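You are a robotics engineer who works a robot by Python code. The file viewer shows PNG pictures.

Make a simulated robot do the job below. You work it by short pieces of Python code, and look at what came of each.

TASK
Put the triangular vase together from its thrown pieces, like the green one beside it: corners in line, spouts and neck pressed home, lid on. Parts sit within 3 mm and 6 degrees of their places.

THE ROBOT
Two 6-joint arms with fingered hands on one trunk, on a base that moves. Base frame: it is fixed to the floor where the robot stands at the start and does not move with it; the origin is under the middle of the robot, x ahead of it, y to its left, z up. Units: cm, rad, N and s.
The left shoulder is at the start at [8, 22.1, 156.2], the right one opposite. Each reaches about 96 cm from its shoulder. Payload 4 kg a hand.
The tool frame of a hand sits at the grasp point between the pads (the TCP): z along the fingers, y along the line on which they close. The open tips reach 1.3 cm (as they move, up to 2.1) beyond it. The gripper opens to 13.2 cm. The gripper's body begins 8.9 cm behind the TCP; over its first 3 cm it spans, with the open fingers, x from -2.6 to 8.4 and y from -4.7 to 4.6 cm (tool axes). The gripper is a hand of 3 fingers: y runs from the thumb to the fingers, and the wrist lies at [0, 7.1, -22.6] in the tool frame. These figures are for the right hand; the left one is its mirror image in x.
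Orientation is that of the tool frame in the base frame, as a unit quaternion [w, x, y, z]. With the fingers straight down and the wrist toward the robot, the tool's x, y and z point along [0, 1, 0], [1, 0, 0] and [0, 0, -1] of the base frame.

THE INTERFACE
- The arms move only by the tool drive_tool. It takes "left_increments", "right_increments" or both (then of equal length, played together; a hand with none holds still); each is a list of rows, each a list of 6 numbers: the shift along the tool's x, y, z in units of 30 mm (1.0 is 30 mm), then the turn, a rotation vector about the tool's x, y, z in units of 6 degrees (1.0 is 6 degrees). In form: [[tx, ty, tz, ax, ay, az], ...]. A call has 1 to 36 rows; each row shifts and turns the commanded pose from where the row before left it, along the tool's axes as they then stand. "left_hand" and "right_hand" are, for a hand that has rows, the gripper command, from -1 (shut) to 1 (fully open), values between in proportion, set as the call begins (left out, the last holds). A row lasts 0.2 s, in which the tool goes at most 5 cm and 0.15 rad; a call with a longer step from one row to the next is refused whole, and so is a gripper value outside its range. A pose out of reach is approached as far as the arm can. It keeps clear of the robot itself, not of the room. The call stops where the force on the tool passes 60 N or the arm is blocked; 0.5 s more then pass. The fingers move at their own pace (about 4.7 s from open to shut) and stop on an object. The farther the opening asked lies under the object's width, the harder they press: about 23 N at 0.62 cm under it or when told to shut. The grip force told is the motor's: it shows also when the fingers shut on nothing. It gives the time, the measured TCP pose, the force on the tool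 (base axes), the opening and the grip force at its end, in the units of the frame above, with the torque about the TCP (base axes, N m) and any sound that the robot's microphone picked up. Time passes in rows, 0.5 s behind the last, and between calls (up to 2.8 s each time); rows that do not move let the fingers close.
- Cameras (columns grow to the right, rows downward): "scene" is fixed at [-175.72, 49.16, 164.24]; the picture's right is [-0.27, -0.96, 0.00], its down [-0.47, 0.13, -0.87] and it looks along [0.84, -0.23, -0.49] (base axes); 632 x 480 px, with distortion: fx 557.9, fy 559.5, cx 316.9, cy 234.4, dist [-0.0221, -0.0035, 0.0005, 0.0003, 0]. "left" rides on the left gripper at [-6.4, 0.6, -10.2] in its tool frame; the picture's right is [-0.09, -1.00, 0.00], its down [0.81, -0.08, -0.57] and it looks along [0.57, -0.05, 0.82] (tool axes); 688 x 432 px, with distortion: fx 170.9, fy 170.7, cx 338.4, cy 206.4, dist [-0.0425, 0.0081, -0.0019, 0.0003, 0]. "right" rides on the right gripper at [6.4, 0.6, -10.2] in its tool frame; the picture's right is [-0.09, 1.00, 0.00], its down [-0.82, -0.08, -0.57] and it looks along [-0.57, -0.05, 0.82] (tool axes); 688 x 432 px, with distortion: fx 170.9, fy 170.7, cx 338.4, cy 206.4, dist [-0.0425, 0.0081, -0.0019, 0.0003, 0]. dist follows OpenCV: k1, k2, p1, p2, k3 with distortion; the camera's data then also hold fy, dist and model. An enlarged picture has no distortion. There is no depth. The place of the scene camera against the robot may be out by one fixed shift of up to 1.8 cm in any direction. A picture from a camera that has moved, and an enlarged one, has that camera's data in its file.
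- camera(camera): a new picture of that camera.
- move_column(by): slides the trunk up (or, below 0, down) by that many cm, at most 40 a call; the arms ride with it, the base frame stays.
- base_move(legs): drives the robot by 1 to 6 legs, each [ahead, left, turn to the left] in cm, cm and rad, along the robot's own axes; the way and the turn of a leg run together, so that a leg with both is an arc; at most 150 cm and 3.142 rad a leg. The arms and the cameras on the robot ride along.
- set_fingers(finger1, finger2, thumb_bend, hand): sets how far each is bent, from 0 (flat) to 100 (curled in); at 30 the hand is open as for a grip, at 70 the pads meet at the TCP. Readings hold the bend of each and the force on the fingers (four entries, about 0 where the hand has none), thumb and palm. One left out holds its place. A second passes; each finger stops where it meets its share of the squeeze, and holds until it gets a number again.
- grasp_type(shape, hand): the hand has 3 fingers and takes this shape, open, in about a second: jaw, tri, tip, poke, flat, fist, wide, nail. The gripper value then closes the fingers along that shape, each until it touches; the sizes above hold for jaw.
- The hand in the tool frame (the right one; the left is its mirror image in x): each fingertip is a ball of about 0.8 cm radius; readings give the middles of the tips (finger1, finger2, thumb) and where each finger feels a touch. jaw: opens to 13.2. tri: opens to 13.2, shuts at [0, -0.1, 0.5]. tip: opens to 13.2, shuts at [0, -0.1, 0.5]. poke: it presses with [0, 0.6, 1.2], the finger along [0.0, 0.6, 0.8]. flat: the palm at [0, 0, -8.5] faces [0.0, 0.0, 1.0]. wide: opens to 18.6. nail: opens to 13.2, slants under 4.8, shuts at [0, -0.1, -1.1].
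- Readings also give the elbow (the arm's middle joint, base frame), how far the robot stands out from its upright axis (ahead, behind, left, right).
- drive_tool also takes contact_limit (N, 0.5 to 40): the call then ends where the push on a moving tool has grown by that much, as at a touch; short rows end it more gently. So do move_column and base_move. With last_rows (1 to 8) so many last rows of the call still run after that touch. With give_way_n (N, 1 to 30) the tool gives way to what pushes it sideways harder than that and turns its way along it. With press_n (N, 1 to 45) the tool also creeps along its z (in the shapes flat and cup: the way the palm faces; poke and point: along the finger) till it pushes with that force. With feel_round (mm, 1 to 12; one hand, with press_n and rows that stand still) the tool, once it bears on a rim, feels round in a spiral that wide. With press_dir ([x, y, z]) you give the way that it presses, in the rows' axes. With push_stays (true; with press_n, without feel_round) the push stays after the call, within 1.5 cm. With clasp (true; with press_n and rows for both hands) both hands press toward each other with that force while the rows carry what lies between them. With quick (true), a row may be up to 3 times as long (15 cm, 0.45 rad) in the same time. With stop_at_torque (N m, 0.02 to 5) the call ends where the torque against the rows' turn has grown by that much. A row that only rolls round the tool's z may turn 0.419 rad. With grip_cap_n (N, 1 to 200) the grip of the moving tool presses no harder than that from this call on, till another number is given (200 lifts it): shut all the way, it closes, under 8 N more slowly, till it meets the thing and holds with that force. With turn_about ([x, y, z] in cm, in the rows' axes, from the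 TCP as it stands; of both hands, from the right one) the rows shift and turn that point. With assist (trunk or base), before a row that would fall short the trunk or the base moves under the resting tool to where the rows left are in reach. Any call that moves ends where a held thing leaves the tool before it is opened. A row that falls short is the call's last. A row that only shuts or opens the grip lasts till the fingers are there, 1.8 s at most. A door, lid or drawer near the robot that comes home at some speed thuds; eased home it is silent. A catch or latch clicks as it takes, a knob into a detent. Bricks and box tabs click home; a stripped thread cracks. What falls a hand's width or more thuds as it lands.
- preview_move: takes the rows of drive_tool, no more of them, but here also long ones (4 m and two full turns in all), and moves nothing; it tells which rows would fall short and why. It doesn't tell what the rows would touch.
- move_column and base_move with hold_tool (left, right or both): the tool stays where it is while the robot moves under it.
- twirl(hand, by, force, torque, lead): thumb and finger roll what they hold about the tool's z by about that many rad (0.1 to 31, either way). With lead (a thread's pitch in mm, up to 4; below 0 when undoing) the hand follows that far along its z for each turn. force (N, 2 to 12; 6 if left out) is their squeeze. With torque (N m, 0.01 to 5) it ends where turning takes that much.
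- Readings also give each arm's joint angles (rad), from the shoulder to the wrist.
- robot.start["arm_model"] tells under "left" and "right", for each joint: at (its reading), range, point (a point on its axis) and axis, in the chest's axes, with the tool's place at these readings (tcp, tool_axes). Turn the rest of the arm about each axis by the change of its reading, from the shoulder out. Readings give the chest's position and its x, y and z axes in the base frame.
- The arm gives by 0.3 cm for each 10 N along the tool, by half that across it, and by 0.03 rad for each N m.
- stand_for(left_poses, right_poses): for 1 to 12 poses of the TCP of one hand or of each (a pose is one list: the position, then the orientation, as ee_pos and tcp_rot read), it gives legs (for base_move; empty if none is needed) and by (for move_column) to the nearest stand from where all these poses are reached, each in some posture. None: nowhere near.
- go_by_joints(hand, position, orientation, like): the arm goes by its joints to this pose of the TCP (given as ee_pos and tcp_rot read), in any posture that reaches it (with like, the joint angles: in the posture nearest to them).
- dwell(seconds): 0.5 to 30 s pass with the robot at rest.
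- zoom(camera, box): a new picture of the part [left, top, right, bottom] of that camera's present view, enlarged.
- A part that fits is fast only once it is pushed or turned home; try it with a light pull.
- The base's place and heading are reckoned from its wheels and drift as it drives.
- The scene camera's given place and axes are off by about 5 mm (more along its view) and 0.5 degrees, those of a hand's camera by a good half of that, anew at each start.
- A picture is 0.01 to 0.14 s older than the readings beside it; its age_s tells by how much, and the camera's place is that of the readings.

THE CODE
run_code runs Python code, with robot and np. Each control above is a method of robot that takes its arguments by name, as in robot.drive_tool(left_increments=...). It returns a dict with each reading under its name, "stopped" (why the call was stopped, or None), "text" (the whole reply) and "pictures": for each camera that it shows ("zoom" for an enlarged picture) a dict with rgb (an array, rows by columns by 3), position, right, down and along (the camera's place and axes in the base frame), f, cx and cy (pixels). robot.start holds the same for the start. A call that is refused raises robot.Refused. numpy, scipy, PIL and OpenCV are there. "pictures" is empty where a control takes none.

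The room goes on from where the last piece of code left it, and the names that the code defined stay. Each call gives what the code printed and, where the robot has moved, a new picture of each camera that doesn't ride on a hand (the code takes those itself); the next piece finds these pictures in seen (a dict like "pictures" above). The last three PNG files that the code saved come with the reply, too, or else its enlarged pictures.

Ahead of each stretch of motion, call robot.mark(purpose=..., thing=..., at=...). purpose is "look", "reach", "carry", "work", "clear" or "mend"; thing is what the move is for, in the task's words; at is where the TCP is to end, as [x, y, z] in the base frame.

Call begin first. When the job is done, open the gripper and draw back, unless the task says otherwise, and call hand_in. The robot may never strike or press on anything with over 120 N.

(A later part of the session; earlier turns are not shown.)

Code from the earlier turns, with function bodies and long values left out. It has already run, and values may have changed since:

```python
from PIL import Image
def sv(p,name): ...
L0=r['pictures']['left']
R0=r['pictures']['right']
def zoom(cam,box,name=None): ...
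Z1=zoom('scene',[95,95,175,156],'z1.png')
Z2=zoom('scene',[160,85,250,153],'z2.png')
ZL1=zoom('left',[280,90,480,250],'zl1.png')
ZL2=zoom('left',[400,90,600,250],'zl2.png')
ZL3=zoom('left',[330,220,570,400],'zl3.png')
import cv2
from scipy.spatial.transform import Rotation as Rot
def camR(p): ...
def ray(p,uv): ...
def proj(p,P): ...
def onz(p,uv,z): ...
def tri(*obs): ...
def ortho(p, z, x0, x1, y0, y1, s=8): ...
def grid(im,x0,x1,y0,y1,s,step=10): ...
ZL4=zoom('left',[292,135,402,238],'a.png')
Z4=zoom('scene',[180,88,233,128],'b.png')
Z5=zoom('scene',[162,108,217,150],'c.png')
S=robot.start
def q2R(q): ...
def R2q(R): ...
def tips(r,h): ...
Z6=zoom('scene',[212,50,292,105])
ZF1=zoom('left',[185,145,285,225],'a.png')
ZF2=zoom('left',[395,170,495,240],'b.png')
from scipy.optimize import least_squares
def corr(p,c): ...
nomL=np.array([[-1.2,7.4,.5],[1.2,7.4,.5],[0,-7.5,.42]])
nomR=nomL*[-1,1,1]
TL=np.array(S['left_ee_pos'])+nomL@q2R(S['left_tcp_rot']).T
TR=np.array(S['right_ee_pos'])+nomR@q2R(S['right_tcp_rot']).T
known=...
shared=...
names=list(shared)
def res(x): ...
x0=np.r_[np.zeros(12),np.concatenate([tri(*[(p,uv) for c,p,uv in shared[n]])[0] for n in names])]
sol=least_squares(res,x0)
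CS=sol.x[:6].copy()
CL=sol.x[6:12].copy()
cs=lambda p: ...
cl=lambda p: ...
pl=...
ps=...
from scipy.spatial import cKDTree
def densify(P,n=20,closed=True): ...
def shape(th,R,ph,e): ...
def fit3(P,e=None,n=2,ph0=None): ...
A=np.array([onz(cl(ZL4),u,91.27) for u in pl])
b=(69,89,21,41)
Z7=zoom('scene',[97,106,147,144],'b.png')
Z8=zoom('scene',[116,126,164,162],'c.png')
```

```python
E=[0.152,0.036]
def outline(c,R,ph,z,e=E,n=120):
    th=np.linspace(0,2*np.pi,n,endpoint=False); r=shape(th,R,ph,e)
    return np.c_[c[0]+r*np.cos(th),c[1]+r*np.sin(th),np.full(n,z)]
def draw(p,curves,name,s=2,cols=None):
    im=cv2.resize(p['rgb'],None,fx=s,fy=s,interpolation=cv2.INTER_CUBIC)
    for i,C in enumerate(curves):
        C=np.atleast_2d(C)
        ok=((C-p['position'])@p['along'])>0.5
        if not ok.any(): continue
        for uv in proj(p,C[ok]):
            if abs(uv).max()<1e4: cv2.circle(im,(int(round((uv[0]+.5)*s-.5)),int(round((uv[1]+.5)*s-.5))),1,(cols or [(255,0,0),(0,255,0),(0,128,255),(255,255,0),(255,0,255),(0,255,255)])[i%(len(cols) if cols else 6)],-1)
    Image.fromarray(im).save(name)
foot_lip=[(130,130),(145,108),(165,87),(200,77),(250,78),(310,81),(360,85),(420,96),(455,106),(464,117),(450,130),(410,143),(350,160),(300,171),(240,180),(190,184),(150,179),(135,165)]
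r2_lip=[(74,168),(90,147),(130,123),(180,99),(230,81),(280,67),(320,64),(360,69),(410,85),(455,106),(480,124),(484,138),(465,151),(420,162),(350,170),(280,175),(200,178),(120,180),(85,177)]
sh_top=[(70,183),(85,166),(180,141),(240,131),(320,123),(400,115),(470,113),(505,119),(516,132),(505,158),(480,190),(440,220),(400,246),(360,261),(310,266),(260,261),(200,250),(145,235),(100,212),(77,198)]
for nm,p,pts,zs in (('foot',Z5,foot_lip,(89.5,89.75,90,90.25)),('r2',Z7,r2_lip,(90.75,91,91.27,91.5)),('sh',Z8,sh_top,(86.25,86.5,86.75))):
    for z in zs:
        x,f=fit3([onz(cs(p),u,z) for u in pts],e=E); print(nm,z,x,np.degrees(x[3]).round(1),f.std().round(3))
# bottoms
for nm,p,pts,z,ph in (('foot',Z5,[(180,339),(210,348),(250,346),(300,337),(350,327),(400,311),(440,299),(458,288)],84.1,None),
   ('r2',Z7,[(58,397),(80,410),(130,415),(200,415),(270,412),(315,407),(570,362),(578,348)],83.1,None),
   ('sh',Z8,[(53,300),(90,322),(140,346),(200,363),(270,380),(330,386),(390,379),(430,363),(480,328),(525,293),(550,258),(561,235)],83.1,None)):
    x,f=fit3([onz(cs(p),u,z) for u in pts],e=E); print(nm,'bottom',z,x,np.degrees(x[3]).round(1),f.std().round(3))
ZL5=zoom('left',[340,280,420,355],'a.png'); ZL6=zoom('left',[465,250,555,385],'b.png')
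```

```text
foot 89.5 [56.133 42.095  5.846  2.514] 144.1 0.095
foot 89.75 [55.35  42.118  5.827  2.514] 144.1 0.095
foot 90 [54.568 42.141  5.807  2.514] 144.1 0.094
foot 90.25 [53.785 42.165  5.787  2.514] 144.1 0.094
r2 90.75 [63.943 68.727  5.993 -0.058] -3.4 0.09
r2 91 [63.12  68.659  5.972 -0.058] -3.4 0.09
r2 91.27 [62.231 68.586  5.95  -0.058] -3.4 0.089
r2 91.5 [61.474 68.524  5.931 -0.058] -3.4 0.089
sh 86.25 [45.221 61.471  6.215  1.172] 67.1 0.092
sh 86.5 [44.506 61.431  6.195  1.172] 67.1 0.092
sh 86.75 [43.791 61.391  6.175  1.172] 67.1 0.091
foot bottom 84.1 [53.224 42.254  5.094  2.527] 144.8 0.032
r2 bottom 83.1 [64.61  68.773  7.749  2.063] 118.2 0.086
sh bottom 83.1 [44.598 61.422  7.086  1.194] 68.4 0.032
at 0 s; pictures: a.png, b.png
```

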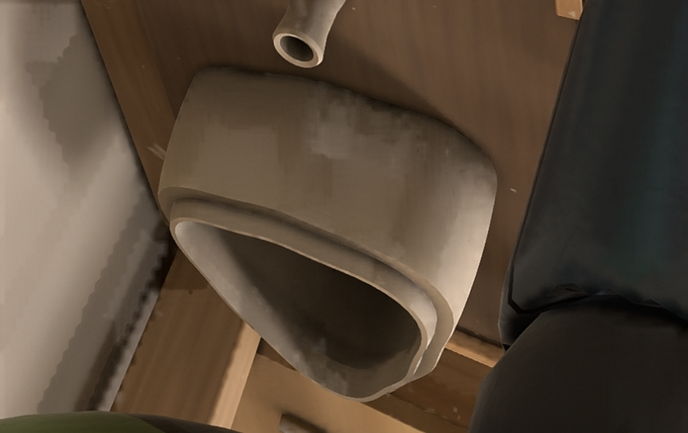

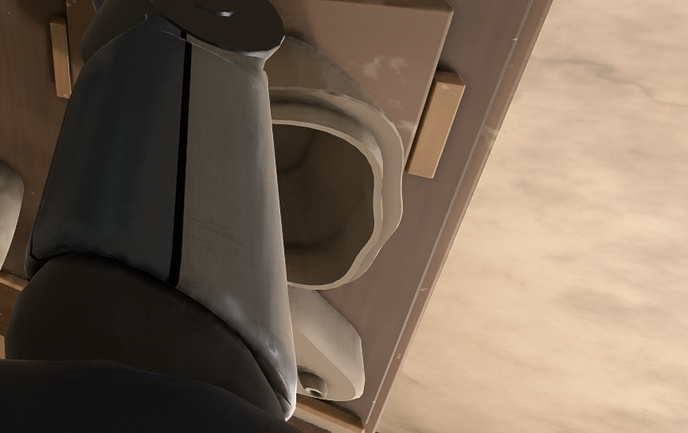

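```python
AM=S['arm_model']
def fk(h,q,full=False):
    m=AM[h]; R=np.eye(3); t=np.zeros(3); pts=[]
    for i in range(7):
        a=np.array(m['axis'][i],float); p=np.array(m['point'][i],float)
        pts.append(R@p+t)
        if np.linalg.norm(a)<.1: continue
        Ri=cv2.Rodrigues(a/np.linalg.norm(a)*(q[i]-m['at'][i]))[0]
        t=t+R@(p-Ri@p); R=R@Ri
    T=R@np.array(m['tcp'])+t; RT=R@np.array(m['tool_axes']).T
    return (T,RT,np.array(pts)) if full else (T,RT)
CP=np.array(S['chest position']); CA=np.array(S['chest axes']).T
for h in ('left','right'):
    T,RT=fk(h,S[h+'_joint angles']); print(CP+CA@T,S[h+'_ee_pos'])
def Rdown(yaw,tilt=0):
    a=np.radians(yaw); y=np.array([np.cos(a),np.sin(a),0]); z=np.array([0,0,-1.]); return np.c_[np.cross(y,z),y,z]
J=[0,1,3,4,5,6]
def ik(h,P,R,dz=0,q0=None,base=(0,0,0)):
    Rb=Rot.from_euler('z',base[2]).as_matrix()
    P=Rb.T@(np.array(P)-[base[0],base[1],0]); R=Rb.T@R
    Pc=CA.T@(P-CP-[0,0,dz]); Rc=CA.T@R
    rg=np.array(AM[h]['range'])[J]
    def f(x):
        q=np.zeros(7);q[J]=x;T,RT=fk(h,q); return np.r_[T-Pc,30*cv2.Rodrigues(RT@Rc.T)[0].ravel()]
    x0=np.clip(np.array(q0)[J],rg[:,0]+1e-3,rg[:,1]-1e-3)
    s=least_squares(f,x0,bounds=(rg[:,0],rg[:,1]),max_nfev=60); q=np.zeros(7);q[J]=s.x
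    return q,np.linalg.norm(s.fun),np.min(np.minimum(s.x-rg[:,0],rg[:,1]-s.x))
def seed(h,P,yaw):
    sy=22 if h=='left' else -22
    az=np.arctan2(P[1]-sy,P[0]-8); rel=(np.radians(yaw)-az+np.pi)%(2*np.pi)-np.pi
    return [az,.6,0,1,0,-1.5,rel] if h=='left' else [-az,.6,0,1,0,-1.5,-rel]
locs=dict(r1=(79.9,31.2,89),r1up=(79.9,31.2,100),r2=(64,68.7,88.5),r2up=(64,68.7,106),sh=(44.6,61.4,85),f1=(53.3,42.2,95),f3=(53.3,42.2,106),f5=(53.3,42.2,118),sA=(57.6,21.2,86),sC=(68.5,55.5,86),lid=(67.4,19.4,86.5))
yaws=np.arange(-180,180,20)
for dz in (0,-10,-20):
    print('dz',dz,' '.join('%4d'%y for y in yaws))
    for n,P in locs.items():
        o=[]
        for y in yaws:
            q,e,m=ik('left',P,Rdown(y),dz,seed('left',P,y)); o.append('%4.2f'%m if e<.05 else '  - ')
        print('%5s'%n,' '.join(o))
```

```text
[ 72.54   22.086 103.536] [72.91, 22.19, 103.13]
[56.315  4.072 98.911] [56.59, 4.03, 98.57]
dz 0 -180 -160 -140 -120 -100  -80  -60  -40  -20    0   20   40   60   80  100  120  140  160
   r1   -    -    -    -    -    -    -    -    -    -    -    -    -    -    -    -    -    - 
 r1up   -    -    -    -    -    -    -    -    -    -    -    -    -    -    -    -    -    - 
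   r2   -    -    -    -    -    -    -    -    -    -    -    -    -    -    -    -    -    - 
 r2up   -  0.36   -  0.35   -    -    -    -    -    -    -    -    -    -    -    -    -    - 
   sh 0.74 0.73 0.11 0.31 0.83 0.70 0.47   -    -    -    -    -    -    -    -    -    -  0.56
   f1 0.44   -  0.26 0.69 0.71 0.50 0.31 0.14 0.01   -    -    -    -  0.08 0.24 0.42 0.63 0.83
   f3 0.33   -  0.18 0.54 0.45 0.26 0.06   -    -    -    -    -    -    -    -  0.18 0.38 0.56
   f5 0.23   -  0.11 0.32 0.19 0.03   -    -    -    -    -    -    -    -    -    -  0.13 0.27
   sA   -  0.51 0.97 0.89 0.69 0.54 0.37   -    -    -    -    -  0.41 0.55 0.71 0.91 0.93 0.45
   sC   -    -    -    -    -    -    -    -    -    -    -    -    -    -    -    -    -    - 
  lid   -  0.53 0.23   -    -    -    -    -    -    -    -    -    -    -    -    -  0.38 0.52
dz -10 -180 -160 -140 -120 -100  -80  -60  -40  -20    0   20   40   60   80  100  120  140  160
   r1   -    -    -    -    -    -    -    -    -    -    -    -    -    -    -    -    -    - 
 r1up 0.04 0.17 0.57   -    -    -    -    -    -    -    -    -    -    -    -    -  0.33 0.51
   r2   -    -    -    -    -    -    -    -    -    -    -    -    -    -    -    -    -    - 
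 r2up 0.68 0.28   -  0.29 0.67 0.35   -    -    -    -    -    -    -    -    -    -    -  0.36
   sh 0.84 0.52 0.04 0.19 0.64 0.78 0.59 0.40 0.25 0.15 0.12 0.15 0.14 0.12 0.18 0.29 0.45 0.64
   f1 0.34   -  0.18 0.56 0.47 0.28 0.08   -    -    -    -    -    -    -  0.01 0.20 0.40 0.58
   f3 0.24   -  0.12 0.37 0.23 0.06   -    -    -    -    -    -    -    -    -    -  0.17 0.32
   f5 0.13   -  0.05 0.09   -    -    -    -    -    -    -    -    -    -    -    -    -  0.05
   sA   -  0.36 0.77 0.63 0.43 0.24 0.08   -    -    -    -    -  0.09 0.26 0.45 0.65 0.73 0.32
   sC   -    -    -    -    -    -    -    -    -    -    -    -    -    -    -    -    -    - 
  lid   -  0.43 0.85 0.75 0.58 0.37   -    -    -    -    -    -    -  0.48 0.62 0.80 0.75 0.30
dz -20 -180 -160 -140 -120 -100  -80  -60  -40  -20    0   20   40   60   80  100  120  140  160
   r1 0.04 0.18 0.52   -    -    -    -    -    -    -    -    -    -    -    -    -    -  0.53
 r1up 0.00 0.11 0.50 0.64 0.28   -    -    -    -    -    -    -    -    -    -  0.46 0.67 0.40
   r2 0.18 0.37   -  0.38 0.18   -    -    -    -    -    -    -    -    -    -    -    -    - 
 r2up 0.58 0.22   -  0.23 0.59 0.51   -    -    -    -    -    -    -    -    -    -    -  0.51
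   sh 0.60 0.40 0.01 0.13 0.51 0.55 0.36 0.17   -    -    -    -    -    -    -  0.04 0.22 0.42
   f1 0.25   -  0.12 0.40 0.25 0.08   -    -    -    -    -    -    -    -    -  0.01 0.19 0.34
   f3 0.16   -  0.06 0.13 0.03   -    -    -    -    -    -    -    -    -    -    -    -  0.10
   f5   -    -    -    -    -    -    -    -    -    -    -    -    -    -    -    -    -    - 
   sA   -  0.27 0.58 0.41 0.21 0.02   -    -    -    -    -    -    -  0.04 0.23 0.43 0.59 0.23
   sC 0.54 0.08 0.13 0.59 0.59   -    -    -    -    -    -    -    -    -    -    -    -  0.62
  lid   -  0.32 0.68 0.51 0.33 0.16 0.02   -    -  0.01   -    -  0.05 0.20 0.37 0.55 0.60 0.22
at 0 s; pictures: none, as the robot has not moved
```

```python
SC=cs(S['pictures']['scene']); print(SC.keys())
n_=np.array([np.cos(np.radians(22)),np.sin(np.radians(22)),0]); t_=np.array([-n_[1],n_[0],0])
for nm,uv,z in (('wall',(368,265),0),('wall',(428,300),0),('legL',(146,336),0),('legR',(277,280),0),('stool',(298,390),47),('shelfleg',(130,334),0)):
    P=onz(SC,uv,z); print(nm,P,(P@n_).round(1),(P@t_).round(1))
for nm,p,uv,z in (('corner',R0,(338,140),82),('backcorner',R0,(562,181),82),('front',R0,(268,0),82),('back',L0,(262,88),82),('back',L0,(345,310),82),('wallR',R0,(380,155),0),('wallR',R0,(255,213),0),('basefront',R0,(277,120),25),('baseleft',R0,(200,62),25)):
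    P=onz(p,uv,z); print(nm,P,(P@n_).round(1),(P@t_).round(1))
for d,dz in ((12,0),(16,0),(12,-5)):
    print('d',d,dz,' '.join('%4d'%y for y in yaws))
    for n,P in locs.items():
        o=[]
        for y in yaws:
            q,e,m=ik('left',P,Rdown(y),dz,seed('left',np.array(P)-d*n_,y),base=(d*n_[0],d*n_[1],0)); o.append('%4.2f'%m if e<.05 else '  - ')
        print('%6s'%n,' '.join(o))
```

```text
dict_keys(['position', 'right', 'down', 'along', 'f', 'cx', 'cy', 'fy', 'dist', 'model', 'age_s', 'rgb'])
wall [ 59.477 -44.023   0.   ] 38.7 -63.1
wall [ 22.131 -61.623   0.   ] -2.6 -65.4
legL [31.129 71.774  0.   ] 55.7 54.9
legR [58.673  6.022  0.   ] 56.7 -16.4
stool [-63.859  23.868  47.   ] -50.3 46.1
shelfleg [34.454 78.753  0.   ] 61.4 60.1
corner [56.514  3.979 82.   ] 53.9 -17.5
backcorner [96.569 -6.534 82.   ] 87.1 -42.2
front [50.445 19.164 82.   ] 54.0 -1.1
back [103.412  17.121  82.   ] 102.3 -22.9
back [74.832 84.704 82.   ] 101.1 50.5
wallR [ 80.506 -27.843   0.   ] 64.2 -56.0
wallR [-17.902 -66.126   0.   ] -41.4 -54.6
basefront [28.692  1.342 25.   ] 27.1 -9.5
baseleft [ 4.617 24.63  25.   ] 13.5 21.1
d 12 0 -180 -160 -140 -120 -100  -80  -60  -40  -20    0   20   40   60   80  100  120  140  160
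    r1 0.02 0.40 0.50   -    -    -    -    -    -    -    -    -    -    -    -    -  0.37 0.59
  r1up   -  0.24 0.67 0.75 0.58 0.44   -    -    -    -    -    -    -  0.40 0.51 0.67 0.84 0.43
    r2   -  0.48   -  0.48 0.28   -    -    -    -    -    -    -    -    -    -    -    -    - 
  r2up 0.72 0.35   -  0.22 0.61 0.61 0.43 0.27 0.15   -    -    -    -    -  0.14 0.23 0.38 0.55
    sh 0.78 0.82 0.31 0.07 0.65 1.01 0.79 0.58 0.41 0.28 0.19 0.15 0.14 0.17 0.24 0.35 0.51 0.71
    f1 0.47   -  0.26 0.70 0.64 0.42 0.20 0.01   -    -    -    -    -    -  0.11 0.32 0.54 0.76
    f3 0.35   -  0.17 0.47 0.38 0.17   -    -    -    -    -    -    -    -    -  0.08 0.29 0.49
    f5 0.22   -  0.09 0.22 0.08   -    -    -    -    -    -    -    -    -    -    -  0.01 0.16
    sA 0.12 0.68 0.95 0.71 0.50 0.31 0.17 0.07 0.01 0.01 0.05 0.15 0.28 0.46 0.67 0.90 0.78 0.25
    sC 0.66 0.24 0.22 0.66 0.49   -    -    -    -    -    -    -    -    -    -    -    -  0.47
   lid 0.13 0.68 1.00 0.79 0.60 0.45 0.37   -    -    -    -  0.37 0.43 0.57 0.75 0.96 0.76 0.22
d 16 0 -180 -160 -140 -120 -100  -80  -60  -40  -20    0   20   40   60   80  100  120  140  160
    r1   -  0.38 0.83 0.68 0.41   -    -    -    -    -    -    -    -    -    -  0.62 0.79 0.56
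  r1up   -  0.25 0.66 0.67 0.48 0.31 0.17 0.09 0.12   -    -  0.08 0.14 0.26 0.43 0.61 0.78 0.39
    r2 0.69 0.62 0.02 0.36 0.76 0.60   -    -    -    -    -    -    -    -    -    -    -  0.47
  r2up 0.65 0.36   -  0.18 0.56 0.56 0.38 0.19 0.03   -    -    -    -    -    -  0.12 0.29 0.47
    sh 0.71 0.75 0.41   -  0.58 1.01 0.80 0.58 0.39 0.24 0.14 0.08 0.06 0.09 0.16 0.28 0.45 0.65
    f1 0.50   -  0.26 0.66 0.64 0.41 0.19   -    -    -    -    -    -    -  0.09 0.30 0.53 0.68
    f3 0.35   -  0.18 0.37 0.38 0.16   -    -    -    -    -    -    -    -    -  0.05 0.27 0.39
    f5 0.11   -  0.09 0.13 0.06   -    -    -    -    -    -    -    -    -    -    -    -  0.14
    sA 0.23 0.77 0.90 0.66 0.45 0.26 0.12 0.02   -    -  0.03 0.13 0.28 0.47 0.69 0.93 0.72 0.16
    sC 0.79 0.23 0.16 0.74 0.83 0.67 0.37   -    -    -    -    -    -    -    -  0.30 0.64 0.81
   lid 0.21 0.73 0.94 0.72 0.52 0.36 0.24 0.17 0.15 0.15 0.18 0.25 0.37 0.54 0.74 0.96 0.69 0.14
d 12 -5 -180 -160 -140 -120 -100  -80  -60  -40  -20    0   20   40   60   80  100  120  140  160
    r1   -  0.30 0.79 0.70 0.41   -    -    -    -    -    -    -    -    -    -  0.60 0.79 0.52
  r1up   -  0.20 0.60 0.63 0.45 0.29 0.16 0.18   -    -    -    -  0.14 0.23 0.38 0.55 0.72 0.38
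    r2 0.72 0.51   -  0.34 0.77 0.59   -    -    -    -    -    -    -    -    -    -    -  0.50
  r2up 0.60 0.31   -  0.19 0.55 0.50 0.33 0.16 0.01   -  0.00   -  0.03   -    -  0.11 0.27 0.44
    sh 0.78 0.73 0.25 0.04 0.56 0.89 0.67 0.45 0.26 0.11 0.00   -    -    -  0.07 0.20 0.38 0.58
    f1 0.41   -  0.22 0.61 0.53 0.31 0.09   -    -    -    -    -    -    -  0.00 0.21 0.43 0.63
    f3 0.30   -  0.14 0.36 0.26 0.06   -    -    -    -    -    -    -    -    -    -  0.17 0.36
    f5 0.12   -  0.05 0.07   -    -    -    -    -    -    -    -    -    -    -    -    -  0.03
    sA 0.09 0.60 0.83 0.60 0.38 0.19 0.03   -    -    -    -  0.00 0.15 0.34 0.55 0.78 0.69 0.20
    sC 0.69 0.17 0.15 0.67 0.86 0.69 0.39   -    -    -    -    -    -    -    -  0.36 0.68 0.85
   lid 0.09 0.59 0.87 0.66 0.45 0.28 0.15 0.07 0.03 0.03 0.06 0.14 0.26 0.43 0.62 0.83 0.66 0.18
at 0 s; pictures: none, as the robot has not moved
```

```python
plan=[('r1',(79.9,31.2,88.7),-117),('f1',(53.3,42.2,95),-155.5),('f1u',(53.3,42.2,100),-155.5),('r2',(64,68.7,88),-123),('r2u',(64,68.7,104),-123),('f2',(53.3,42.2,106),-95.5),('sh',(44.6,61.4,85),-112),('shu',(44.6,61.4,108),-112),('f3',(53.3,42.2,109),-155.5),('sh_',(44.6,61.4,85),-52),('shu_',(44.6,61.4,108),-52),('f3_',(53.3,42.2,109),-95.5),('f5',(53.3,42.2,117),-135),('sA',(57.6,21.2,86),-135),('sC',(68.5,55.5,86),-125),('lid',(67.4,19.4,86.5),-135)]
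print(' '*16,' '.join('%4s'%p[0] for p in plan))
for dn in (14,17):
  for dt in (0,4,8,12,16):
    for dz in (0,):
        B=dn*n_+dt*t_; o=[]
        for n,P,y in plan:
            sd=seed('left',np.array(P)-B,y); sd[6]=-abs(sd[6])
            q,e,m=ik('left',P,Rdown(y),dz,sd,base=(B[0],B[1],0)); o.append('%4.2f'%m if e<.05 else '%4.1f'%-e)
        print('%4d %4d %4d  '%(dn,dt,dz),' '.join(o))
print(robot.stand_for(left_poses=[list(P)+R2q(Rdown(y)) for n,P,y in plan if not n.endswith('_')][:12])['text'])
```

```text
r1   f1  f1u   r2  r2u   f2   sh  shu   f3  sh_ shu_  f3_   f5   sA   sC  lid
  14    0    0   0.40 -2.0 -2.3 0.32 0.15 0.33 0.28 0.10 -2.9 0.70 0.18 0.26 0.17 0.86 0.65 0.91
  14    4    0   -0.8 0.03 0.01 0.42 0.22 0.26 0.43 0.20 -0.4 0.64 0.12 0.19 0.19 0.82 0.75 0.89
  14    8    0   -2.2 0.19 0.16 0.51 0.29 0.20 0.58 0.30 0.10 0.57 0.05 0.13 0.21 0.78 0.83 0.86
  14   12    0   -3.7 0.34 0.29 0.61 0.37 0.14 0.73 0.38 0.21 0.50 -0.4 0.07 0.23 0.76 0.81 0.65
  14   16    0   -5.3 0.47 0.41 0.70 0.45 0.08 0.88 0.36 0.31 0.43 -2.1 0.02 0.19 0.75 0.75 -0.3
  17    0    0   0.71 -1.9 -2.2 0.25 0.12 0.33 0.20 0.06 -2.8 0.71 0.19 0.25 0.10 0.82 0.60 0.87
  17    4    0   0.53 0.04 0.02 0.36 0.19 0.25 0.37 0.16 -0.1 0.64 0.13 0.18 0.11 0.77 0.71 0.84
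  17    8    0   -0.4 0.23 0.19 0.46 0.27 0.18 0.54 0.27 0.13 0.57 0.06 0.11 0.14 0.73 0.81 0.84
  17   12    0   -2.0 0.38 0.33 0.56 0.35 0.11 0.72 0.30 0.25 0.50 -0.3 0.04 0.18 0.71 0.91 0.79
  17   16    0   -3.7 0.52 0.46 0.67 0.43 0.05 0.88 0.29 0.33 0.43 -2.1 -0.4 0.17 0.70 0.93 0.51
legs: None
by: None
at 0 s; pictures: scene
```

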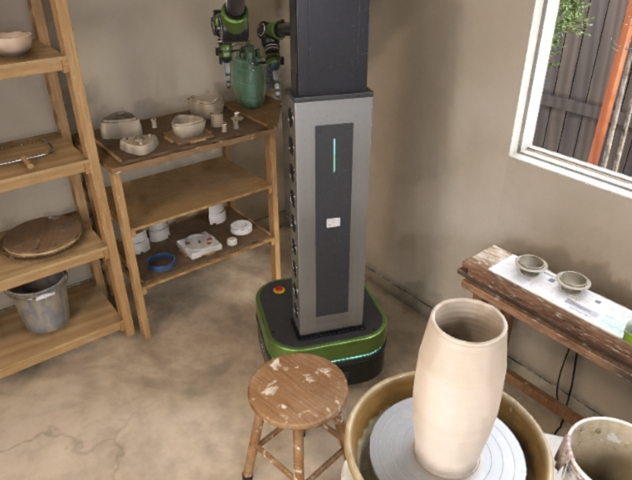

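```python
for n,P,y in plan:
    r=robot.stand_for(left_poses=[list(P)+R2q(Rdown(y))]); print(n,y,r['legs'],r['by'])
def row_to(P0,R0_,P1,R1):
    return list(R0_.T@(np.array(P1)-np.array(P0))/3.0)+list(np.degrees(Rot.from_matrix(R0_.T@R1).as_rotvec())/6)
PL,RL=np.array(S['left_ee_pos']),q2R(S['left_tcp_rot'])
for P,y in (((53.3,42.2,106),-95.5),((53.3,42.2,117),-125),((53.3,42.2,100),-135),((64,30,103),-117)):
    r=robot.preview_move(left_increments=[row_to(PL,RL,P,Rdown(y))]); print(P,y,r['text'])
```

```text
r1 -117 [[15.0, 0.0, 0.0]] -30.0
f1 -155.5 [[0.0, 7.5, 0.0]] 0.0
f1u -155.5 [[0.0, 7.5, 0.0]] 0.0
r2 -123 [[15.0, 15.0, 0.0]] -10.0
r2u -123 [[15.0, 7.5, 0.0]] 0.0
f2 -95.5 [] 0.0
sh -112 [] -20.0
shu -112 [] 0.0
f3 -155.5 [[0.0, -7.5, 0.0]] 0.0
sh_ -52 [] -30.0
shu_ -52 [] -10.0
f3_ -95.5 [] 0.0
f5 -135 [] 0.0
sA -135 [] -20.0
sC -125 [[15.0, 0.0, 0.0]] -20.0
lid -135 [] -30.0
(53.3, 42.2, 106) -95.5 every row is in reach
left fingertips at the last pose, as now bent (base frame): [[51.2, 34.9, 105.6], [53.6, 34.6, 105.6], [53.8, 49.6, 105.7]]
(53.3, 42.2, 117) -125 every row is in reach
left fingertips at the last pose, as now bent (base frame): [[47.9, 36.8, 116.6], [49.8, 35.4, 116.6], [57.4, 48.3, 116.7]]
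(53.3, 42.2, 100) -135 every row is in reach
left fingertips at the last pose, as now bent (base frame): [[47.0, 37.7, 99.6], [48.7, 36.0, 99.6], [58.4, 47.4, 99.7]]
(64, 30, 103) -117 every row is in reach
left fingertips at the last pose, as now bent (base frame): [[59.4, 23.9, 102.6], [61.5, 22.8, 102.6], [67.2, 36.6, 102.7]]
at 0 s; pictures: scene
```

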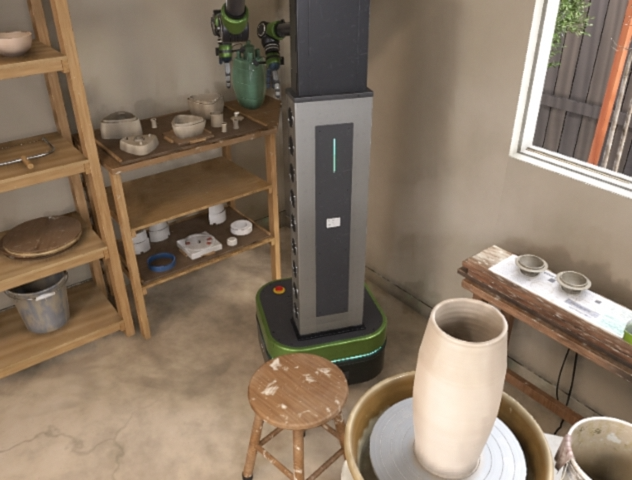

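```python
for dn,dt in ((16,6),(16,8),(16,12)):
    B=dn*n_+dt*t_; print('B',B)
    for n,P,y in plan:
        P1=np.array([55,32,105.]);R1=Rdown(-100)
        rows=[row_to(PL,RL,P1,R1),row_to(P1,R1,np.array(P)-B,Rdown(y))]
        PR,RR=np.array(S['right_ee_pos']),q2R(S['right_tcp_rot'])
        rr=[row_to(PR,RR,[38,-25,97],Rdown(0)),[0]*6]
        r=robot.preview_move(left_increments=rows,right_increments=rr); print(n,y,r['text'].split('left fingertips')[0].strip()[:300])
```

```text
s at the shoulder); short by 34.4 cm and 0.0 rad; no clear posture reaches the last pose from here; it does with the base 31.8 cm ahead and 31.8 to the left; it does with the tool turned by [0.0, -0.524, 0.0] rad about the base axe
shu -112 right hand would fall short: row 1, 2 (row 1: joint 5 at its end (1 is at the shoulder); short by 34.4 cm and 0.0 rad; no clear posture reaches the last pose from here; it does with the base 31.8 cm ahead and 31.8 to the left; it does with the tool turned by [0.0, -0.524, 0.0] rad about the base axe
f3 -155.5 right hand would fall short: row 1, 2 (row 1: joint 5 at its end (1 is at the shoulder); short by 34.4 cm and 0.0 rad; no clear posture reaches the last pose from here; it does with the base 31.8 cm ahead and 31.8 to the left; it does with the tool turned by [0.0, -0.524, 0.0] rad about the base axe
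sh_ -52 right hand would fall short: row 1, 2 (row 1: joint 5 at its end (1 is at the shoulder); short by 34.4 cm and 0.0 rad; no clear posture reaches the last pose from here; it does with the base 31.8 cm ahead and 31.8 to the left; it does with the tool turned by [0.0, -0.524, 0.0] rad about the base axe
shu_ -52 right hand would fall short: row 1, 2 (row 1: joint 5 at its end (1 is at the shoulder); short by 34.4 cm and 0.0 rad; no clear posture reaches the last pose from here; it does with the base 31.8 cm ahead and 31.8 to the left; it does with the tool turned by [0.0, -0.524, 0.0] rad about the base axe
f3_ -95.5 right hand would fall short: row 1, 2 (row 1: joint 5 at its end (1 is at the shoulder); short by 34.4 cm and 0.0 rad; no clear posture reaches the last pose from here; it does with the base 31.8 cm ahead and 31.8 to the left; it does with the tool turned by [0.0, -0.524, 0.0] rad about the base axe
f5 -135 right hand would fall short: row 1, 2 (row 1: joint 5 at its end (1 is at the shoulder); short by 34.4 cm and 0.0 rad; no clear posture reaches the last pose from here; it does with the base 31.8 cm ahead and 31.8 to the left; it does with the tool turned by [0.0, -0.524, 0.0] rad about the base axe
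sA -135 right hand would fall short: row 1, 2 (row 1: joint 5 at its end (1 is at the shoulder); short by 34.4 cm and 0.0 rad; no clear posture reaches the last pose from here; it does with the base 31.8 cm ahead and 31.8 to the left; it does with the tool turned by [0.0, -0.524, 0.0] rad about the base axe
sC -125 right hand would fall short: row 1, 2 (row 1: joint 5 at its end (1 is at the shoulder); short by 34.4 cm and 0.0 rad; no clear posture reaches the last pose from here; it does with the base 31.8 cm ahead and 31.8 to the left; it does with the tool turned by [0.0, -0.524, 0.0] rad about the base axe
lid -135 left hand would fall short: row 2 (row 2: the arm would meet the other arm; short by 11.3 cm and 0.209 rad; no clear posture reaches the last pose from here; it does with the base 10.0 cm ahead and 0.0 to the left; it does with the tool turned by [0.0, -0.524, 0.0] rad about the base axes; with assi
B [10.34 17.12  0.  ]
r1 -117 left hand would fall short: row 2 (row 2: the arm would meet the other arm; short by 4.0 cm and 0.035 rad; the last pose is in reach with the trunk moved by -20.0 cm; with assist the robot looks for a place from which the rows are in reach)
right hand would fall short: row 1, 2 (row 1: joint 5 at it
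f1 -155.5 right hand would fall short: row 1, 2 (row 1: joint 5 at its end (1 is at the shoulder); short by 34.4 cm and 0.0 rad; no clear posture reaches the last pose from here; it does with the base 31.8 cm ahead and 31.8 to the left; it does with the tool turned by [0.0, -0.524, 0.0] rad about the base axe
f1u -155.5 right hand would fall short: row 1, 2 (row 1: joint 5 at its end (1 is at the shoulder); short by 34.4 cm and 0.0 rad; no clear posture reaches the last pose from here; it does with the base 31.8 cm ahead and 31.8 to the left; it does with the tool turned by [0.0, -0.524, 0.0] rad about the base axe
r2 -123 right hand would fall short: row 1, 2 (row 1: joint 5 at its end (1 is at the shoulder); short by 34.4 cm and 0.0 rad; no clear posture reaches the last pose from here; it does with the base 31.8 cm ahead and 31.8 to the left; it does with the tool turned by [0.0, -0.524, 0.0] rad about the base axe
r2u -123 right hand would fall short: row 1, 2 (row 1: joint 5 at its end (1 is at the shoulder); short by 34.4 cm and 0.0 rad; no clear posture reaches the last pose from here; it does with the base 31.8 cm ahead and 31.8 to the left; it does with the tool turned by [0.0, -0.524, 0.0] rad about the base axe
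f2 -95.5 right hand would fall short: row 1, 2 (row 1: joint 5 at its end (1 is at the shoulder); short by 34.4 cm and 0.0 rad; no clear posture reaches the last pose from here; it does with the base 31.8 cm ahead and 31.8 to the left; it does with the tool turned by [0.0, -0.524, 0.0] rad about the base axe
sh -112 right hand would fall short: row 1, 2 (row 1: joint 5 at its end (1 is at the shoulder); short by 34.4 cm and 0.0 rad; no clear posture reaches the last pose from here; it does with the base 31.8 cm ahead and 31.8 to the left; it does with the tool turned by [0.0, -0.524, 0.0] rad about the base axe
shu -112 right hand would fall short: row 1, 2 (row 1: joint 5 at its end (1 is at the shoulder); short by 34.4 cm and 0.0 rad; no clear posture reaches the last pose from here; it does with the base 31.8 cm ahead and 31.8 to the left; it does with the tool turned by [0.0, -0.524, 0.0] rad about the base axe
f3 -155.5 right hand would fall short: row 1, 2 (row 1: joint 5 at its end (1 is at the shoulder); short by 34.4 cm and 0.0 rad; no clear posture reaches the last pose from here; it does with the base 31.8 cm ahead and 31.8 to the left; it does with the tool turned by [0.0, -0.524, 0.0] rad about the base axe
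sh_ -52 right hand would fall short: row 1, 2 (row 1: joint 5 at its end (1 is at the shoulder); short by 34.4 cm and 0.0 rad; no clear posture reaches the last pose from here; it does with the base 31.8 cm ahead and 31.8 to the left; it does with the tool turned by [0.0, -0.524, 0.0] rad about the base axe
shu_ -52 left hand would fall short: row 2 (row 2: joint 5 at its end (1 is at the shoulder); short by 0.9 cm and 0.035 rad; no clear posture reaches the last pose from here; it does with the base 10.0 cm ahead and 0.0 to the left; it does with the tool turned by [0.262, -0.035, 0.0] rad about the base axes;
f3_ -95.5 right hand would fall short: row 1, 2 (row 1: joint 5 at its end (1 is at the shoulder); short by 34.4 cm and 0.0 rad; no clear posture reaches the last pose from here; it does with the base 31.8 cm ahead and 31.8 to the left; it does with the tool turned by [0.0, -0.524, 0.0] rad about the base axe
f5 -135 right hand would fall short: row 1, 2 (row 1: joint 5 at its end (1 is at the shoulder); short by 34.4 cm and 0.0 rad; no clear posture reaches the last pose from here; it does with the base 31.8 cm ahead and 31.8 to the left; it does with the tool turned by [0.0, -0.524, 0.0] rad about the base axe
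sA -135 right hand would fall short: row 1, 2 (row 1: joint 5 at its end (1 is at the shoulder); short by 34.4 cm and 0.0 rad; no clear posture reaches the last pose from here; it does with the base 31.8 cm ahead and 31.8 to the left; it does with the tool turned by [0.0, -0.524, 0.0] rad about the base axe
sC -125 right hand would fall short: row 1, 2 (row 1: joint 5 at its end (1 is at the shoulder); short by 34.4 cm and 0.0 rad; no clear posture reaches the last pose from here; it does with the base 31.8 cm ahead and 31.8 to the left; it does with the tool turned by [0.0, -0.524, 0.0] rad about the base axe
lid -135 left hand would fall short: row 2 (row 2: the arm would meet the other arm; short by 14.7 cm and 0.262 rad; no clear posture reaches the last pose from here; it does with the base 10.0 cm ahead and 0.0 to the left; it does with the tool turned by [0.0, -0.524, 0.0] rad about the base axes; with assi
at 0 s; pictures: scene
```

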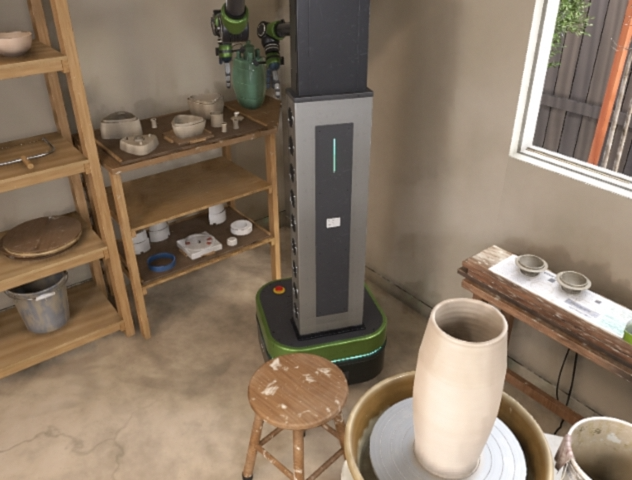

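```python
B=16*n_+8*t_; print(B)
camT={'left':(np.array([-6.4,.6,-10.2]),q2R(S['left_tcp_rot']).T@camR(L0)),'right':(np.array([6.4,.6,-10.2]),q2R(S['right_tcp_rot']).T@camR(R0))}
def vcam(h,P,R):
    p=dict(L0); p.pop('rgb'); p['position']=np.array(P)+R@camT[h][0]; p['right'],p['down'],p['along']=(R@camT[h][1]).T; return p
out=[]
Pw=np.array([52,-10,100.])
for rx in range(0,91,15):
  for ry in range(-75,1,15):
    for rz in range(-90,91,30):
        rv=np.radians([rx,ry,rz]); R=Rot.from_rotvec(rv).as_matrix()@RR
        c=vcam('right',Pw,R); V=np.array([[53,42,88],[53,42,118.]])
        if (((V-c['position'])@c['along'])<20).any(): continue
        uv=proj(c,V)
        if not ((uv[:,0]>60)&(uv[:,0]<630)&(uv[:,1]>10)&((uv[:,1]<160)|((uv[:,0]>270)&(uv[:,0]<420)&(uv[:,1]<330))|((uv[:,1]<330)&((uv[:,0]>530)|(uv[:,0]<170))))).all(): continue
        q,e,m=ik('right',Pw-B,R,0,S['right_joint angles'])
        if e<.05: out.append((np.degrees(np.linalg.norm(rv)).round(),rx,ry,rz,m.round(2),uv.round().ravel(),q))
for o in sorted(out,key=lambda o:o[0])[:14]: print(o)
```

```text
[11.838 13.411  0.   ]
(np.float64(96.0), 45, -60, 60, np.float64(0.27), array([349.,  46., 485.,  15.]), array([ 0.634, -0.136,  0.   ,  1.685,  0.508, -1.733, -1.827]))
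(np.float64(96.0), 60, -45, 60, np.float64(0.03), array([353., 101., 467.,  50.]), array([ 0.547,  0.044,  0.   ,  1.485,  0.4  , -1.979, -1.816]))
(np.float64(101.0), 75, -60, 30, np.float64(0.01), array([264., 102., 345.,  19.]), array([ 0.71 ,  0.064,  0.   ,  1.172,  0.755, -2.002, -1.666]))
(np.float64(104.0), 60, -60, 60, np.float64(0.14), array([324.,  90., 430.,  60.]), array([ 0.637,  0.003,  0.   ,  1.445,  0.578, -1.864, -1.927]))
(np.float64(105.0), 30, -45, 90, np.float64(0.4), array([428., 106., 565., 136.]), array([ 0.431, -0.177,  0.   ,  1.9  ,  0.195, -1.61 , -2.023]))
(np.float64(105.0), 45, -30, 90, np.float64(0.13), array([423., 143., 569., 144.]), array([ 0.34 ,  0.005,  0.   ,  1.719,  0.073, -1.881, -2.045]))
(np.float64(106.0), 45, -75, 60, np.float64(0.38), array([318.,  31., 442.,  29.]), array([ 0.729, -0.153,  0.   ,  1.58 ,  0.717, -1.627, -2.   ]))
(np.float64(108.0), 0, -60, 90, np.float64(0.52), array([490.,  47., 606., 147.]), array([ 0.478, -0.478,  0.   ,  2.041,  0.289, -0.972, -2.031]))
(np.float64(109.0), 15, -60, 90, np.float64(0.6), array([439.,  68., 554., 134.]), array([ 0.54 , -0.345,  0.   ,  1.967,  0.376, -1.265, -2.118]))
(np.float64(110.0), 45, -45, 90, np.float64(0.24), array([395., 129., 510., 143.]), array([ 0.46 , -0.044,  0.   ,  1.717,  0.278, -1.77 , -2.12 ]))
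(np.float64(110.0), 75, -75, 30, np.float64(0.11), array([225.,  91., 320.,  24.]), array([ 0.757,  0.051,  0.   ,  1.071,  0.909, -1.899, -1.828]))
(np.float64(112.0), 30, -60, 90, np.float64(0.51), array([400.,  91., 507., 133.]), array([ 0.567, -0.206,  0.   ,  1.837,  0.438, -1.499, -2.177]))
(np.float64(112.0), 60, -30, 90, np.float64(0.04), array([395., 165., 511., 158.]), array([ 0.364,  0.125,  0.   ,  1.493,  0.151, -1.97 , -2.158]))
(np.float64(113.0), 60, -75, 60, np.float64(0.24), array([293.,  77., 398.,  66.]), array([ 0.709, -0.008,  0.   ,  1.342,  0.762, -1.771, -2.077]))
at 0 s; pictures: none, as the robot has not moved
```

```python
from scipy.spatial.transform import Slerp
ST={'r':S}
def pose(h='left'):
    r=ST['r']; return np.array(r[h+'_ee_pos'],float),q2R(r[h+'_tcp_rot'])
def blend(W,rad):
    W=[np.array(w,float) for w in W]; out=[W[0]]
    for i in range(1,len(W)-1):
        a,b,c=W[i-1],W[i],W[i+1]; la,lc=np.linalg.norm(a-b),np.linalg.norm(c-b)
        r=rad[i-1] if np.ndim(rad) else rad
        ra=min(r,la*(1 if i==1 else .5)); rc=min(r,lc*(1 if i==len(W)-2 else .5))
        p0=b+(a-b)/la*ra; p2=b+(c-b)/lc*rc
        for t in np.linspace(0,1,20): out.append((1-t)**2*p0+2*t*(1-t)*b+t*t*p2)
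    out.append(W[-1]); return np.array(out)
def path(h,W,R1=None,v=3.5,w=0.125,rad=4,turn=(0,1),n=None,start=None,ramp=3):
    P0,R0_=start or pose(h); R1=R0_ if R1 is None else R1
    C=blend([P0]+list(W),rad); s=np.r_[0,np.cumsum(np.linalg.norm(np.diff(C,axis=0),axis=1))]; L=max(s[-1],1e-6)
    rv=Rot.from_matrix(R1@R0_.T).as_rotvec(); ang=np.linalg.norm(rv)
    u=np.linspace(0,1,600); g=np.clip((u-turn[0])/(turn[1]-turn[0]),0,1)
    if turn!=(0,1): g=g*g*(3-2*g)
    cost=np.r_[0,np.cumsum(np.maximum(np.diff(u)*L/v,np.diff(g)*ang/w))]; T=cost[-1]
    for N in range(1,200):
        k=np.arange(N); sp=np.minimum(1,np.minimum((k+1)/(ramp+.5),(N-k)/(ramp+.5)))
        if (n is None and sp.sum()>=T) or N==n: break
    uu=np.interp(np.cumsum(sp)/sp.sum()*T,cost,u); gg=np.interp(uu,u,g)
    Ps=np.c_[[np.interp(uu*L,s,C[:,j]) for j in range(3)]].T; Rs=[Rot.from_rotvec(rv*x).as_matrix()@R0_ for x in gg]
    rows=[];a,b=P0,R0_
    for P,R in zip(Ps,Rs): rows.append([float(x) for x in row_to(a,b,P,R)]); a,b=P,R
    return rows,Ps,Rs
def yaw_of(R): return np.degrees(np.arctan2(R[1,1],R[0,1]))
def show(r,h='left'):
    ST['r']=r; R=q2R(r[h+'_tcp_rot'])
    print('t',r['time'],'stop',r['stopped'],'| pos',r[h+'_ee_pos'],'yaw %.2f'%yaw_of(R),'z',R[:,2],'| F',r[h+'_ft_force'],'T',r[h+'_torque'],'| gap',r[h+'_finger_gap'],'grip',r[h+'_gripper_force'],r[h+'_finger forces'])
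    print('   tips',r[h+'_fingertips'],'q',r[h+'_joint angles'],'chest',r['chest position'])
    ex={k:v for k,v in r.items() if k not in S and k!='pictures'}
    if ex: print('   ',ex)
    return r
RparkR=Rot.from_rotvec(np.radians([30,-45,90])).as_matrix()@RR; print(RparkR)
R1c=np.array([79.92,31.22])
rowsL,Ps,Rs=path('left',[np.r_[R1c,101.5]-B],Rdown(-117))
rowsR,_,_=path('right',[np.array([52,-9,100.])-B],RparkR,n=len(rowsL))
print(len(rowsL),np.abs(rowsR).max(0))
print(robot.preview_move(left_increments=rowsL,right_increments=rowsR)['text'])
for n,P,y in plan:
    P1=Ps[-1];R1=Rs[-1]
    rows=rowsL+[row_to(P1,R1,np.array(P)-B,Rdown(y))]
    r=robot.preview_move(left_increments=rows,right_increments=rowsR+[[0]*6]); print(n,y,r['text'].split('left fingertips')[0].strip()[:200])
```

```text
[[-0.982 -0.156  0.106]
 [-0.028  0.676  0.736]
 [-0.186  0.72  -0.668]]
20 [0.449 0.51  0.404 0.43  0.284 0.861]
right hand would fall short: row 1, 2, 3, 4, 5, 6, 7, 8, 9, 10, 11, 12, 13, 14, 15, 16, 17, 18, 19, 20 (row 1: joint 5 at its end (1 is at the shoulder); short by 0.5 cm and 0.017 rad; another posture of the arm reaches the last pose; with assist the robot looks for a place from which the rows are in reach)
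left fingertips at the last pose, as now bent (base frame): [[63.4, 11.7, 101.1], [65.6, 10.6, 101.1], [71.3, 24.4, 101.2]]
right fingertips at the last pose, as now bent (base frame): [[37.7, -17.1, 104.9], [40.1, -17.0, 105.3], [41.2, -27.2, 94.4]]
r1 -117 left hand would fall short: row 21 (row 21: the arm is stretched; short by 1.2 cm and 0.0 rad; the last pose is in reach with the trunk moved by -15.0 cm; with assist the robot looks for a place from 
f1 -155.5 right hand would fall short: row 1, 2, 3, 4, 5, 6, 7, 8, 9, 10, 11, 12, 13, 14, 15, 16, 17, 18, 19, 20, 21 (row 1: joint 5 at its end (1 is at the shoulder); short by 0.5 cm and 0.017 rad; another pos
f1u -155.5 right hand would fall short: row 1, 2, 3, 4, 5, 6, 7, 8, 9, 10, 11, 12, 13, 14, 15, 16, 17, 18, 19, 20, 21 (row 1: joint 5 at its end (1 is at the shoulder); short by 0.5 cm and 0.017 rad; another pos
r2 -123 right hand would fall short: row 1, 2, 3, 4, 5, 6, 7, 8, 9, 10, 11, 12, 13, 14, 15, 16, 17, 18, 19, 20, 21 (row 1: joint 5 at its end (1 is at the shoulder); short by 0.5 cm and 0.017 rad; another pos
r2u -123 right hand would fall short: row 1, 2, 3, 4, 5, 6, 7, 8, 9, 10, 11, 12, 13, 14, 15, 16, 17, 18, 19, 20, 21 (row 1: joint 5 at its end (1 is at the shoulder); short by 0.5 cm and 0.017 rad; another pos
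f2 -95.5 right hand would fall short: row 1, 2, 3, 4, 5, 6, 7, 8, 9, 10, 11, 12, 13, 14, 15, 16, 17, 18, 19, 20, 21 (row 1: joint 5 at its end (1 is at the shoulder); short by 0.5 cm and 0.017 rad; another pos
sh -112 right hand would fall short: row 1, 2, 3, 4, 5, 6, 7, 8, 9, 10, 11, 12, 13, 14, 15, 16, 17, 18, 19, 20, 21 (row 1: joint 5 at its end (1 is at the shoulder); short by 0.5 cm and 0.017 rad; another pos
shu -112 right hand would fall short: row 1, 2, 3, 4, 5, 6, 7, 8, 9, 10, 11, 12, 13, 14, 15, 16, 17, 18, 19, 20, 21 (row 1: joint 5 at its end (1 is at the shoulder); short by 0.5 cm and 0.017 rad; another pos
f3 -155.5 right hand would fall short: row 1, 2, 3, 4, 5, 6, 7, 8, 9, 10, 11, 12, 13, 14, 15, 16, 17, 18, 19, 20, 21 (row 1: joint 5 at its end (1 is at the shoulder); short by 0.5 cm and 0.017 rad; another pos
sh_ -52 right hand would fall short: row 1, 2, 3, 4, 5, 6, 7, 8, 9, 10, 11, 12, 13, 14, 15, 16, 17, 18, 19, 20, 21 (row 1: joint 5 at its end (1 is at the shoulder); short by 0.5 cm and 0.017 rad; another pos
shu_ -52 right hand would fall short: row 1, 2, 3, 4, 5, 6, 7, 8, 9, 10, 11, 12, 13, 14, 15, 16, 17, 18, 19, 20, 21 (row 1: joint 5 at its end (1 is at the shoulder); short by 0.5 cm and 0.017 rad; another pos
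f3_ -95.5 right hand would fall short: row 1, 2, 3, 4, 5, 6, 7, 8, 9, 10, 11, 12, 13, 14, 15, 16, 17, 18, 19, 20, 21 (row 1: joint 5 at its end (1 is at the shoulder); short by 0.5 cm and 0.017 rad; another pos
f5 -135 right hand would fall short: row 1, 2, 3, 4, 5, 6, 7, 8, 9, 10, 11, 12, 13, 14, 15, 16, 17, 18, 19, 20, 21 (row 1: joint 5 at its end (1 is at the shoulder); short by 0.5 cm and 0.017 rad; another pos
sA -135 left hand would fall short: row 21 (row 21: the arm would meet the other arm; short by 25.0 cm and 0.279 rad; another posture of the arm reaches the last pose; with assist the robot looks for a place 
sC -125 right hand would fall short: row 1, 2, 3, 4, 5, 6, 7, 8, 9, 10, 11, 12, 13, 14, 15, 16, 17, 18, 19, 20, 21 (row 1: joint 5 at its end (1 is at the shoulder); short by 0.5 cm and 0.017 rad; another pos
lid -135 left hand would fall short: row 21 (row 21: the arm would meet the other arm; short by 20.2 cm and 0.279 rad; no clear posture reaches the last pose from here; it does with the base 10.0 cm ahead and
at 0 s; pictures: scene
```

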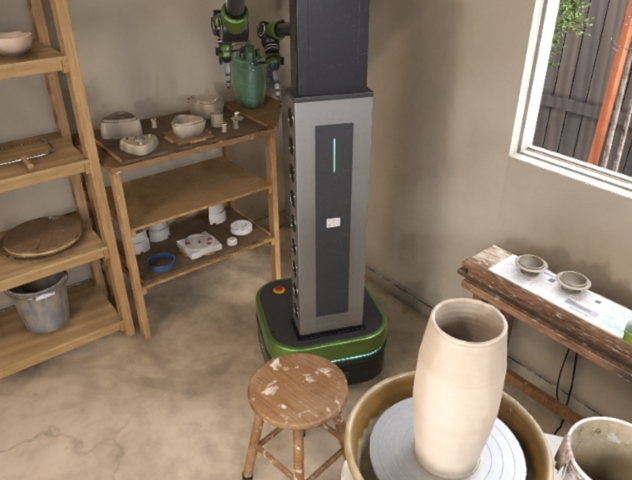

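```python
def jpath(h,q0,q1,n,ramp=3):
    k=np.arange(n); sp=np.minimum(1,np.minimum((k+1)/(ramp+.5),(n-k)/(ramp+.5))); u=np.cumsum(sp)/sp.sum()
    q0=np.array(q0,float); a,b=fk(h,q0); rows=[];Ps=[]
    for x in u:
        q=q0+(np.array(q1)-q0)*x; q[5]=q0[5]+(q1[5]-q0[5])*x**0.6
        P,R=fk(h,q); rows.append([float(v) for v in row_to(a,b,P,R)]); a,b=P,R; Ps.append(CP+CA@P)
    return rows,np.array(Ps)
BH=-0.12
sh0=np.array([8,22.1,0]); Rb=Rot.from_euler('z',BH).as_matrix()
B=sh0+18.7*n_+7.3*t_-Rb@sh0; print(B,B@n_,B@t_)
tob=lambda P,R:(Rb.T@(np.array(P)-B),Rb.T@R)
qp,e,m=ik('right',*tob([52,-12,100.],RparkR),0,S['right_joint angles']); print(qp,e,m)
Pl,Rl=tob(np.r_[R1c,101.5],Rdown(-117)); print(Pl)
rowsL,Ps,Rs=path('left',[Pl],Rl)
rowsR,PsR=jpath('right',S['right_joint angles'],qp,len(rowsL)); print(PsR[::3],np.abs(rowsR).max(0))
print(robot.preview_move(left_increments=rowsL,right_increments=rowsR)['text'])
for n,P,y in plan+[('r1lo',(80.9,31.2,88.2),-117)]:
    rows=rowsL+[row_to(Pl,Rl,*tob(P,Rdown(y)))]
    r=robot.preview_move(left_increments=rows,right_increments=rowsR+[[0]*6])
    Pb,Rbb=tob(P,Rdown(y)); sd=seed('left',Pb,yaw_of(Rbb)); sd[6]=-abs(sd[6]); q,e,m=ik('left',Pb,Rbb,0,sd)
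    print(n,y,m.round(2),r['text'].split('left fingertips')[0].strip()[:150])
```

```text
[12.016 14.89   0.   ] 16.718643007697526 9.304840992444435
[ 0.35  -0.085  0.     1.812  0.199 -1.62  -2.06 ] 6.56050691554078e-14 0.38685763441056675
[ 65.461  24.341 101.5  ]
[[ 57.244   4.04   98.469]
 [ 60.468   1.272  96.917]
 [ 61.147  -3.42   96.871]
 [ 58.748  -8.691  97.743]
 [ 53.808 -14.03   98.763]
 [ 47.146 -19.136  99.585]
 [ 42.916 -21.91   99.999]] [0.702 0.478 0.646 0.606 0.879 1.108]
every row is in reach
left fingertips at the last pose, as now bent (base frame): [[61.6, 17.7, 101.1], [63.8, 16.9, 101.1], [67.8, 31.3, 101.2]]
right fingertips at the last pose, as now bent (base frame): [[40.1, -16.9, 104.6], [42.5, -16.6, 105.1], [44.8, -26.6, 94.2]]
r1 -117 0.49 every row is in reach
f1 -155.5 0.22 every row is in reach
f1u -155.5 0.18 every row is in reach
r2 -123 0.42 every row is in reach
r2u -123 0.24 every row is in reach
f2 -95.5 0.18 every row is in reach
sh -112 0.48 every row is in reach
shu -112 0.23 every row is in reach
f3 -155.5 0.12 every row is in reach
sh_ -52 0.59 every row is in reach
shu_ -52 0.08 every row is in reach
f3_ -95.5 0.11 every row is in reach
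f5 -135 0.09 every row is in reach
sA -135 0.71 every row is in reach
sC -125 0.78 every row is in reach
lid -135 0.81 every row is in reach
r1lo -117 0.18 every row is in reach
at 0 s; pictures: scene
```

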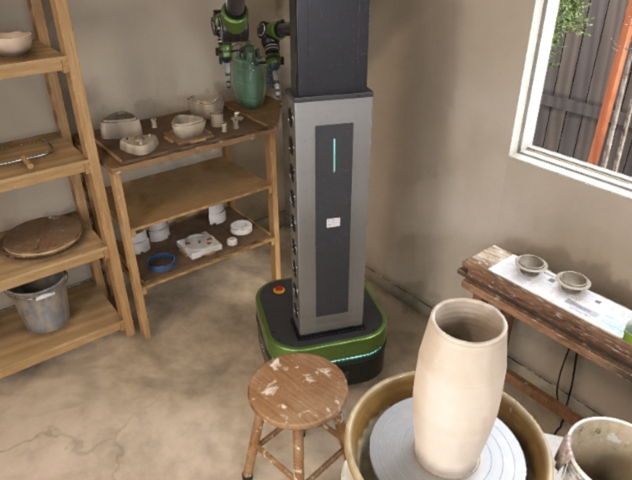

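```python
SH={}
def shoot(name,cam='left',nx=5,ny=4,H=360):
    T=[]
    for j in range(ny):
        for i in range(nx):
            box=[max(0,688*i/nx-8),max(0,H*j/ny-6),min(688,688*(i+1)/nx+8),min(432,H*(j+1)/ny+6)]
            T.append(zoom(cam,[int(v) for v in box]))
    r=robot.camera(camera=cam); full=r['pictures'][cam]
    SH[name]=dict(tiles=T,full=full,cam=cam,r=ST['r']); return SH[name]
shoot('s0')
robot.mark(purpose='reach',thing='belly ring (lower body ring) of the vase',at=[79.9,31.2,89.0])
show(robot.grasp_type(shape='wide',hand='left'))
rowsL,Ps,Rs=path('left',[Pl],Rl)
rowsR,PsR=jpath('right',ST['r']['right_joint angles'],qp,len(rowsL))
r=show(robot.drive_tool(left_increments=rowsL,right_increments=rowsR)); show(r,'right')
shoot('s1'); sv(SH['s1']['full'],'a.png')
```

```text
t 0.9 stop None | pos [72.93, 22.2, 103.11] yaw 0.09 z [ 0.477  0.    -0.879] | F [-0.4, 0.2, 0.8] T [0.0, 0.02, -0.01] | gap 18.61 grip 0.0 [0.1, 0.0, 0.0, 0.0, 0.1, 0.0]
   tips [[-1.23, 10.1, -1.19], [1.21, 10.08, -1.23], [0.0, -10.18, -1.38]] q [0.0, 0.642, 0.0, 0.984, 0.0, -1.824, 0.0] chest [0.58, 0.12, 156.28]
t 6.1 stop None | pos [65.13, 24.19, 101.7] yaw -110.39 z [ 0.004 -0.001 -1.   ] | F [0.0, -0.5, -0.5] T [0.03, 0.03, 0.03] | gap 18.61 grip 0.0 [0.0, 0.1, 0.0, 0.0, 0.0, 0.1]
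   tips [[-1.2, 10.2, -1.21], [1.16, 10.14, -1.2], [0.03, -10.34, -1.36]] q [-0.082, 0.463, 0.0, 1.218, -0.672, -1.478, -1.847] chest [0.32, -0.12, 156.18]
    {"left joints allow a turn about the tool's z of": [1.047, -1.396], "right joints allow a turn about the tool's z of": [0.524, -0.873]}
t 6.1 stop None | pos [42.99, -21.98, 99.92] yaw 109.41 z [ 0.019  0.744 -0.668] | F [0.3, -0.9, 0.4] T [-0.01, -0.01, -0.01] | gap 13.19 grip 0.1 [0.1, 0.1, 0.1, 0.0, 0.0, 0.0]
   tips [[1.26, 7.37, 0.57], [-1.16, 7.38, 0.45], [-0.08, -7.48, 0.44]] q [0.351, -0.089, 0.0, 1.815, 0.199, -1.623, -2.059] chest [0.32, -0.12, 156.18]
    {"left joints allow a turn about the tool's z of": [1.047, -1.396], "right joints allow a turn about the tool's z of": [0.524, -0.873]}
at 6 s; pictures: scene, a.png
```

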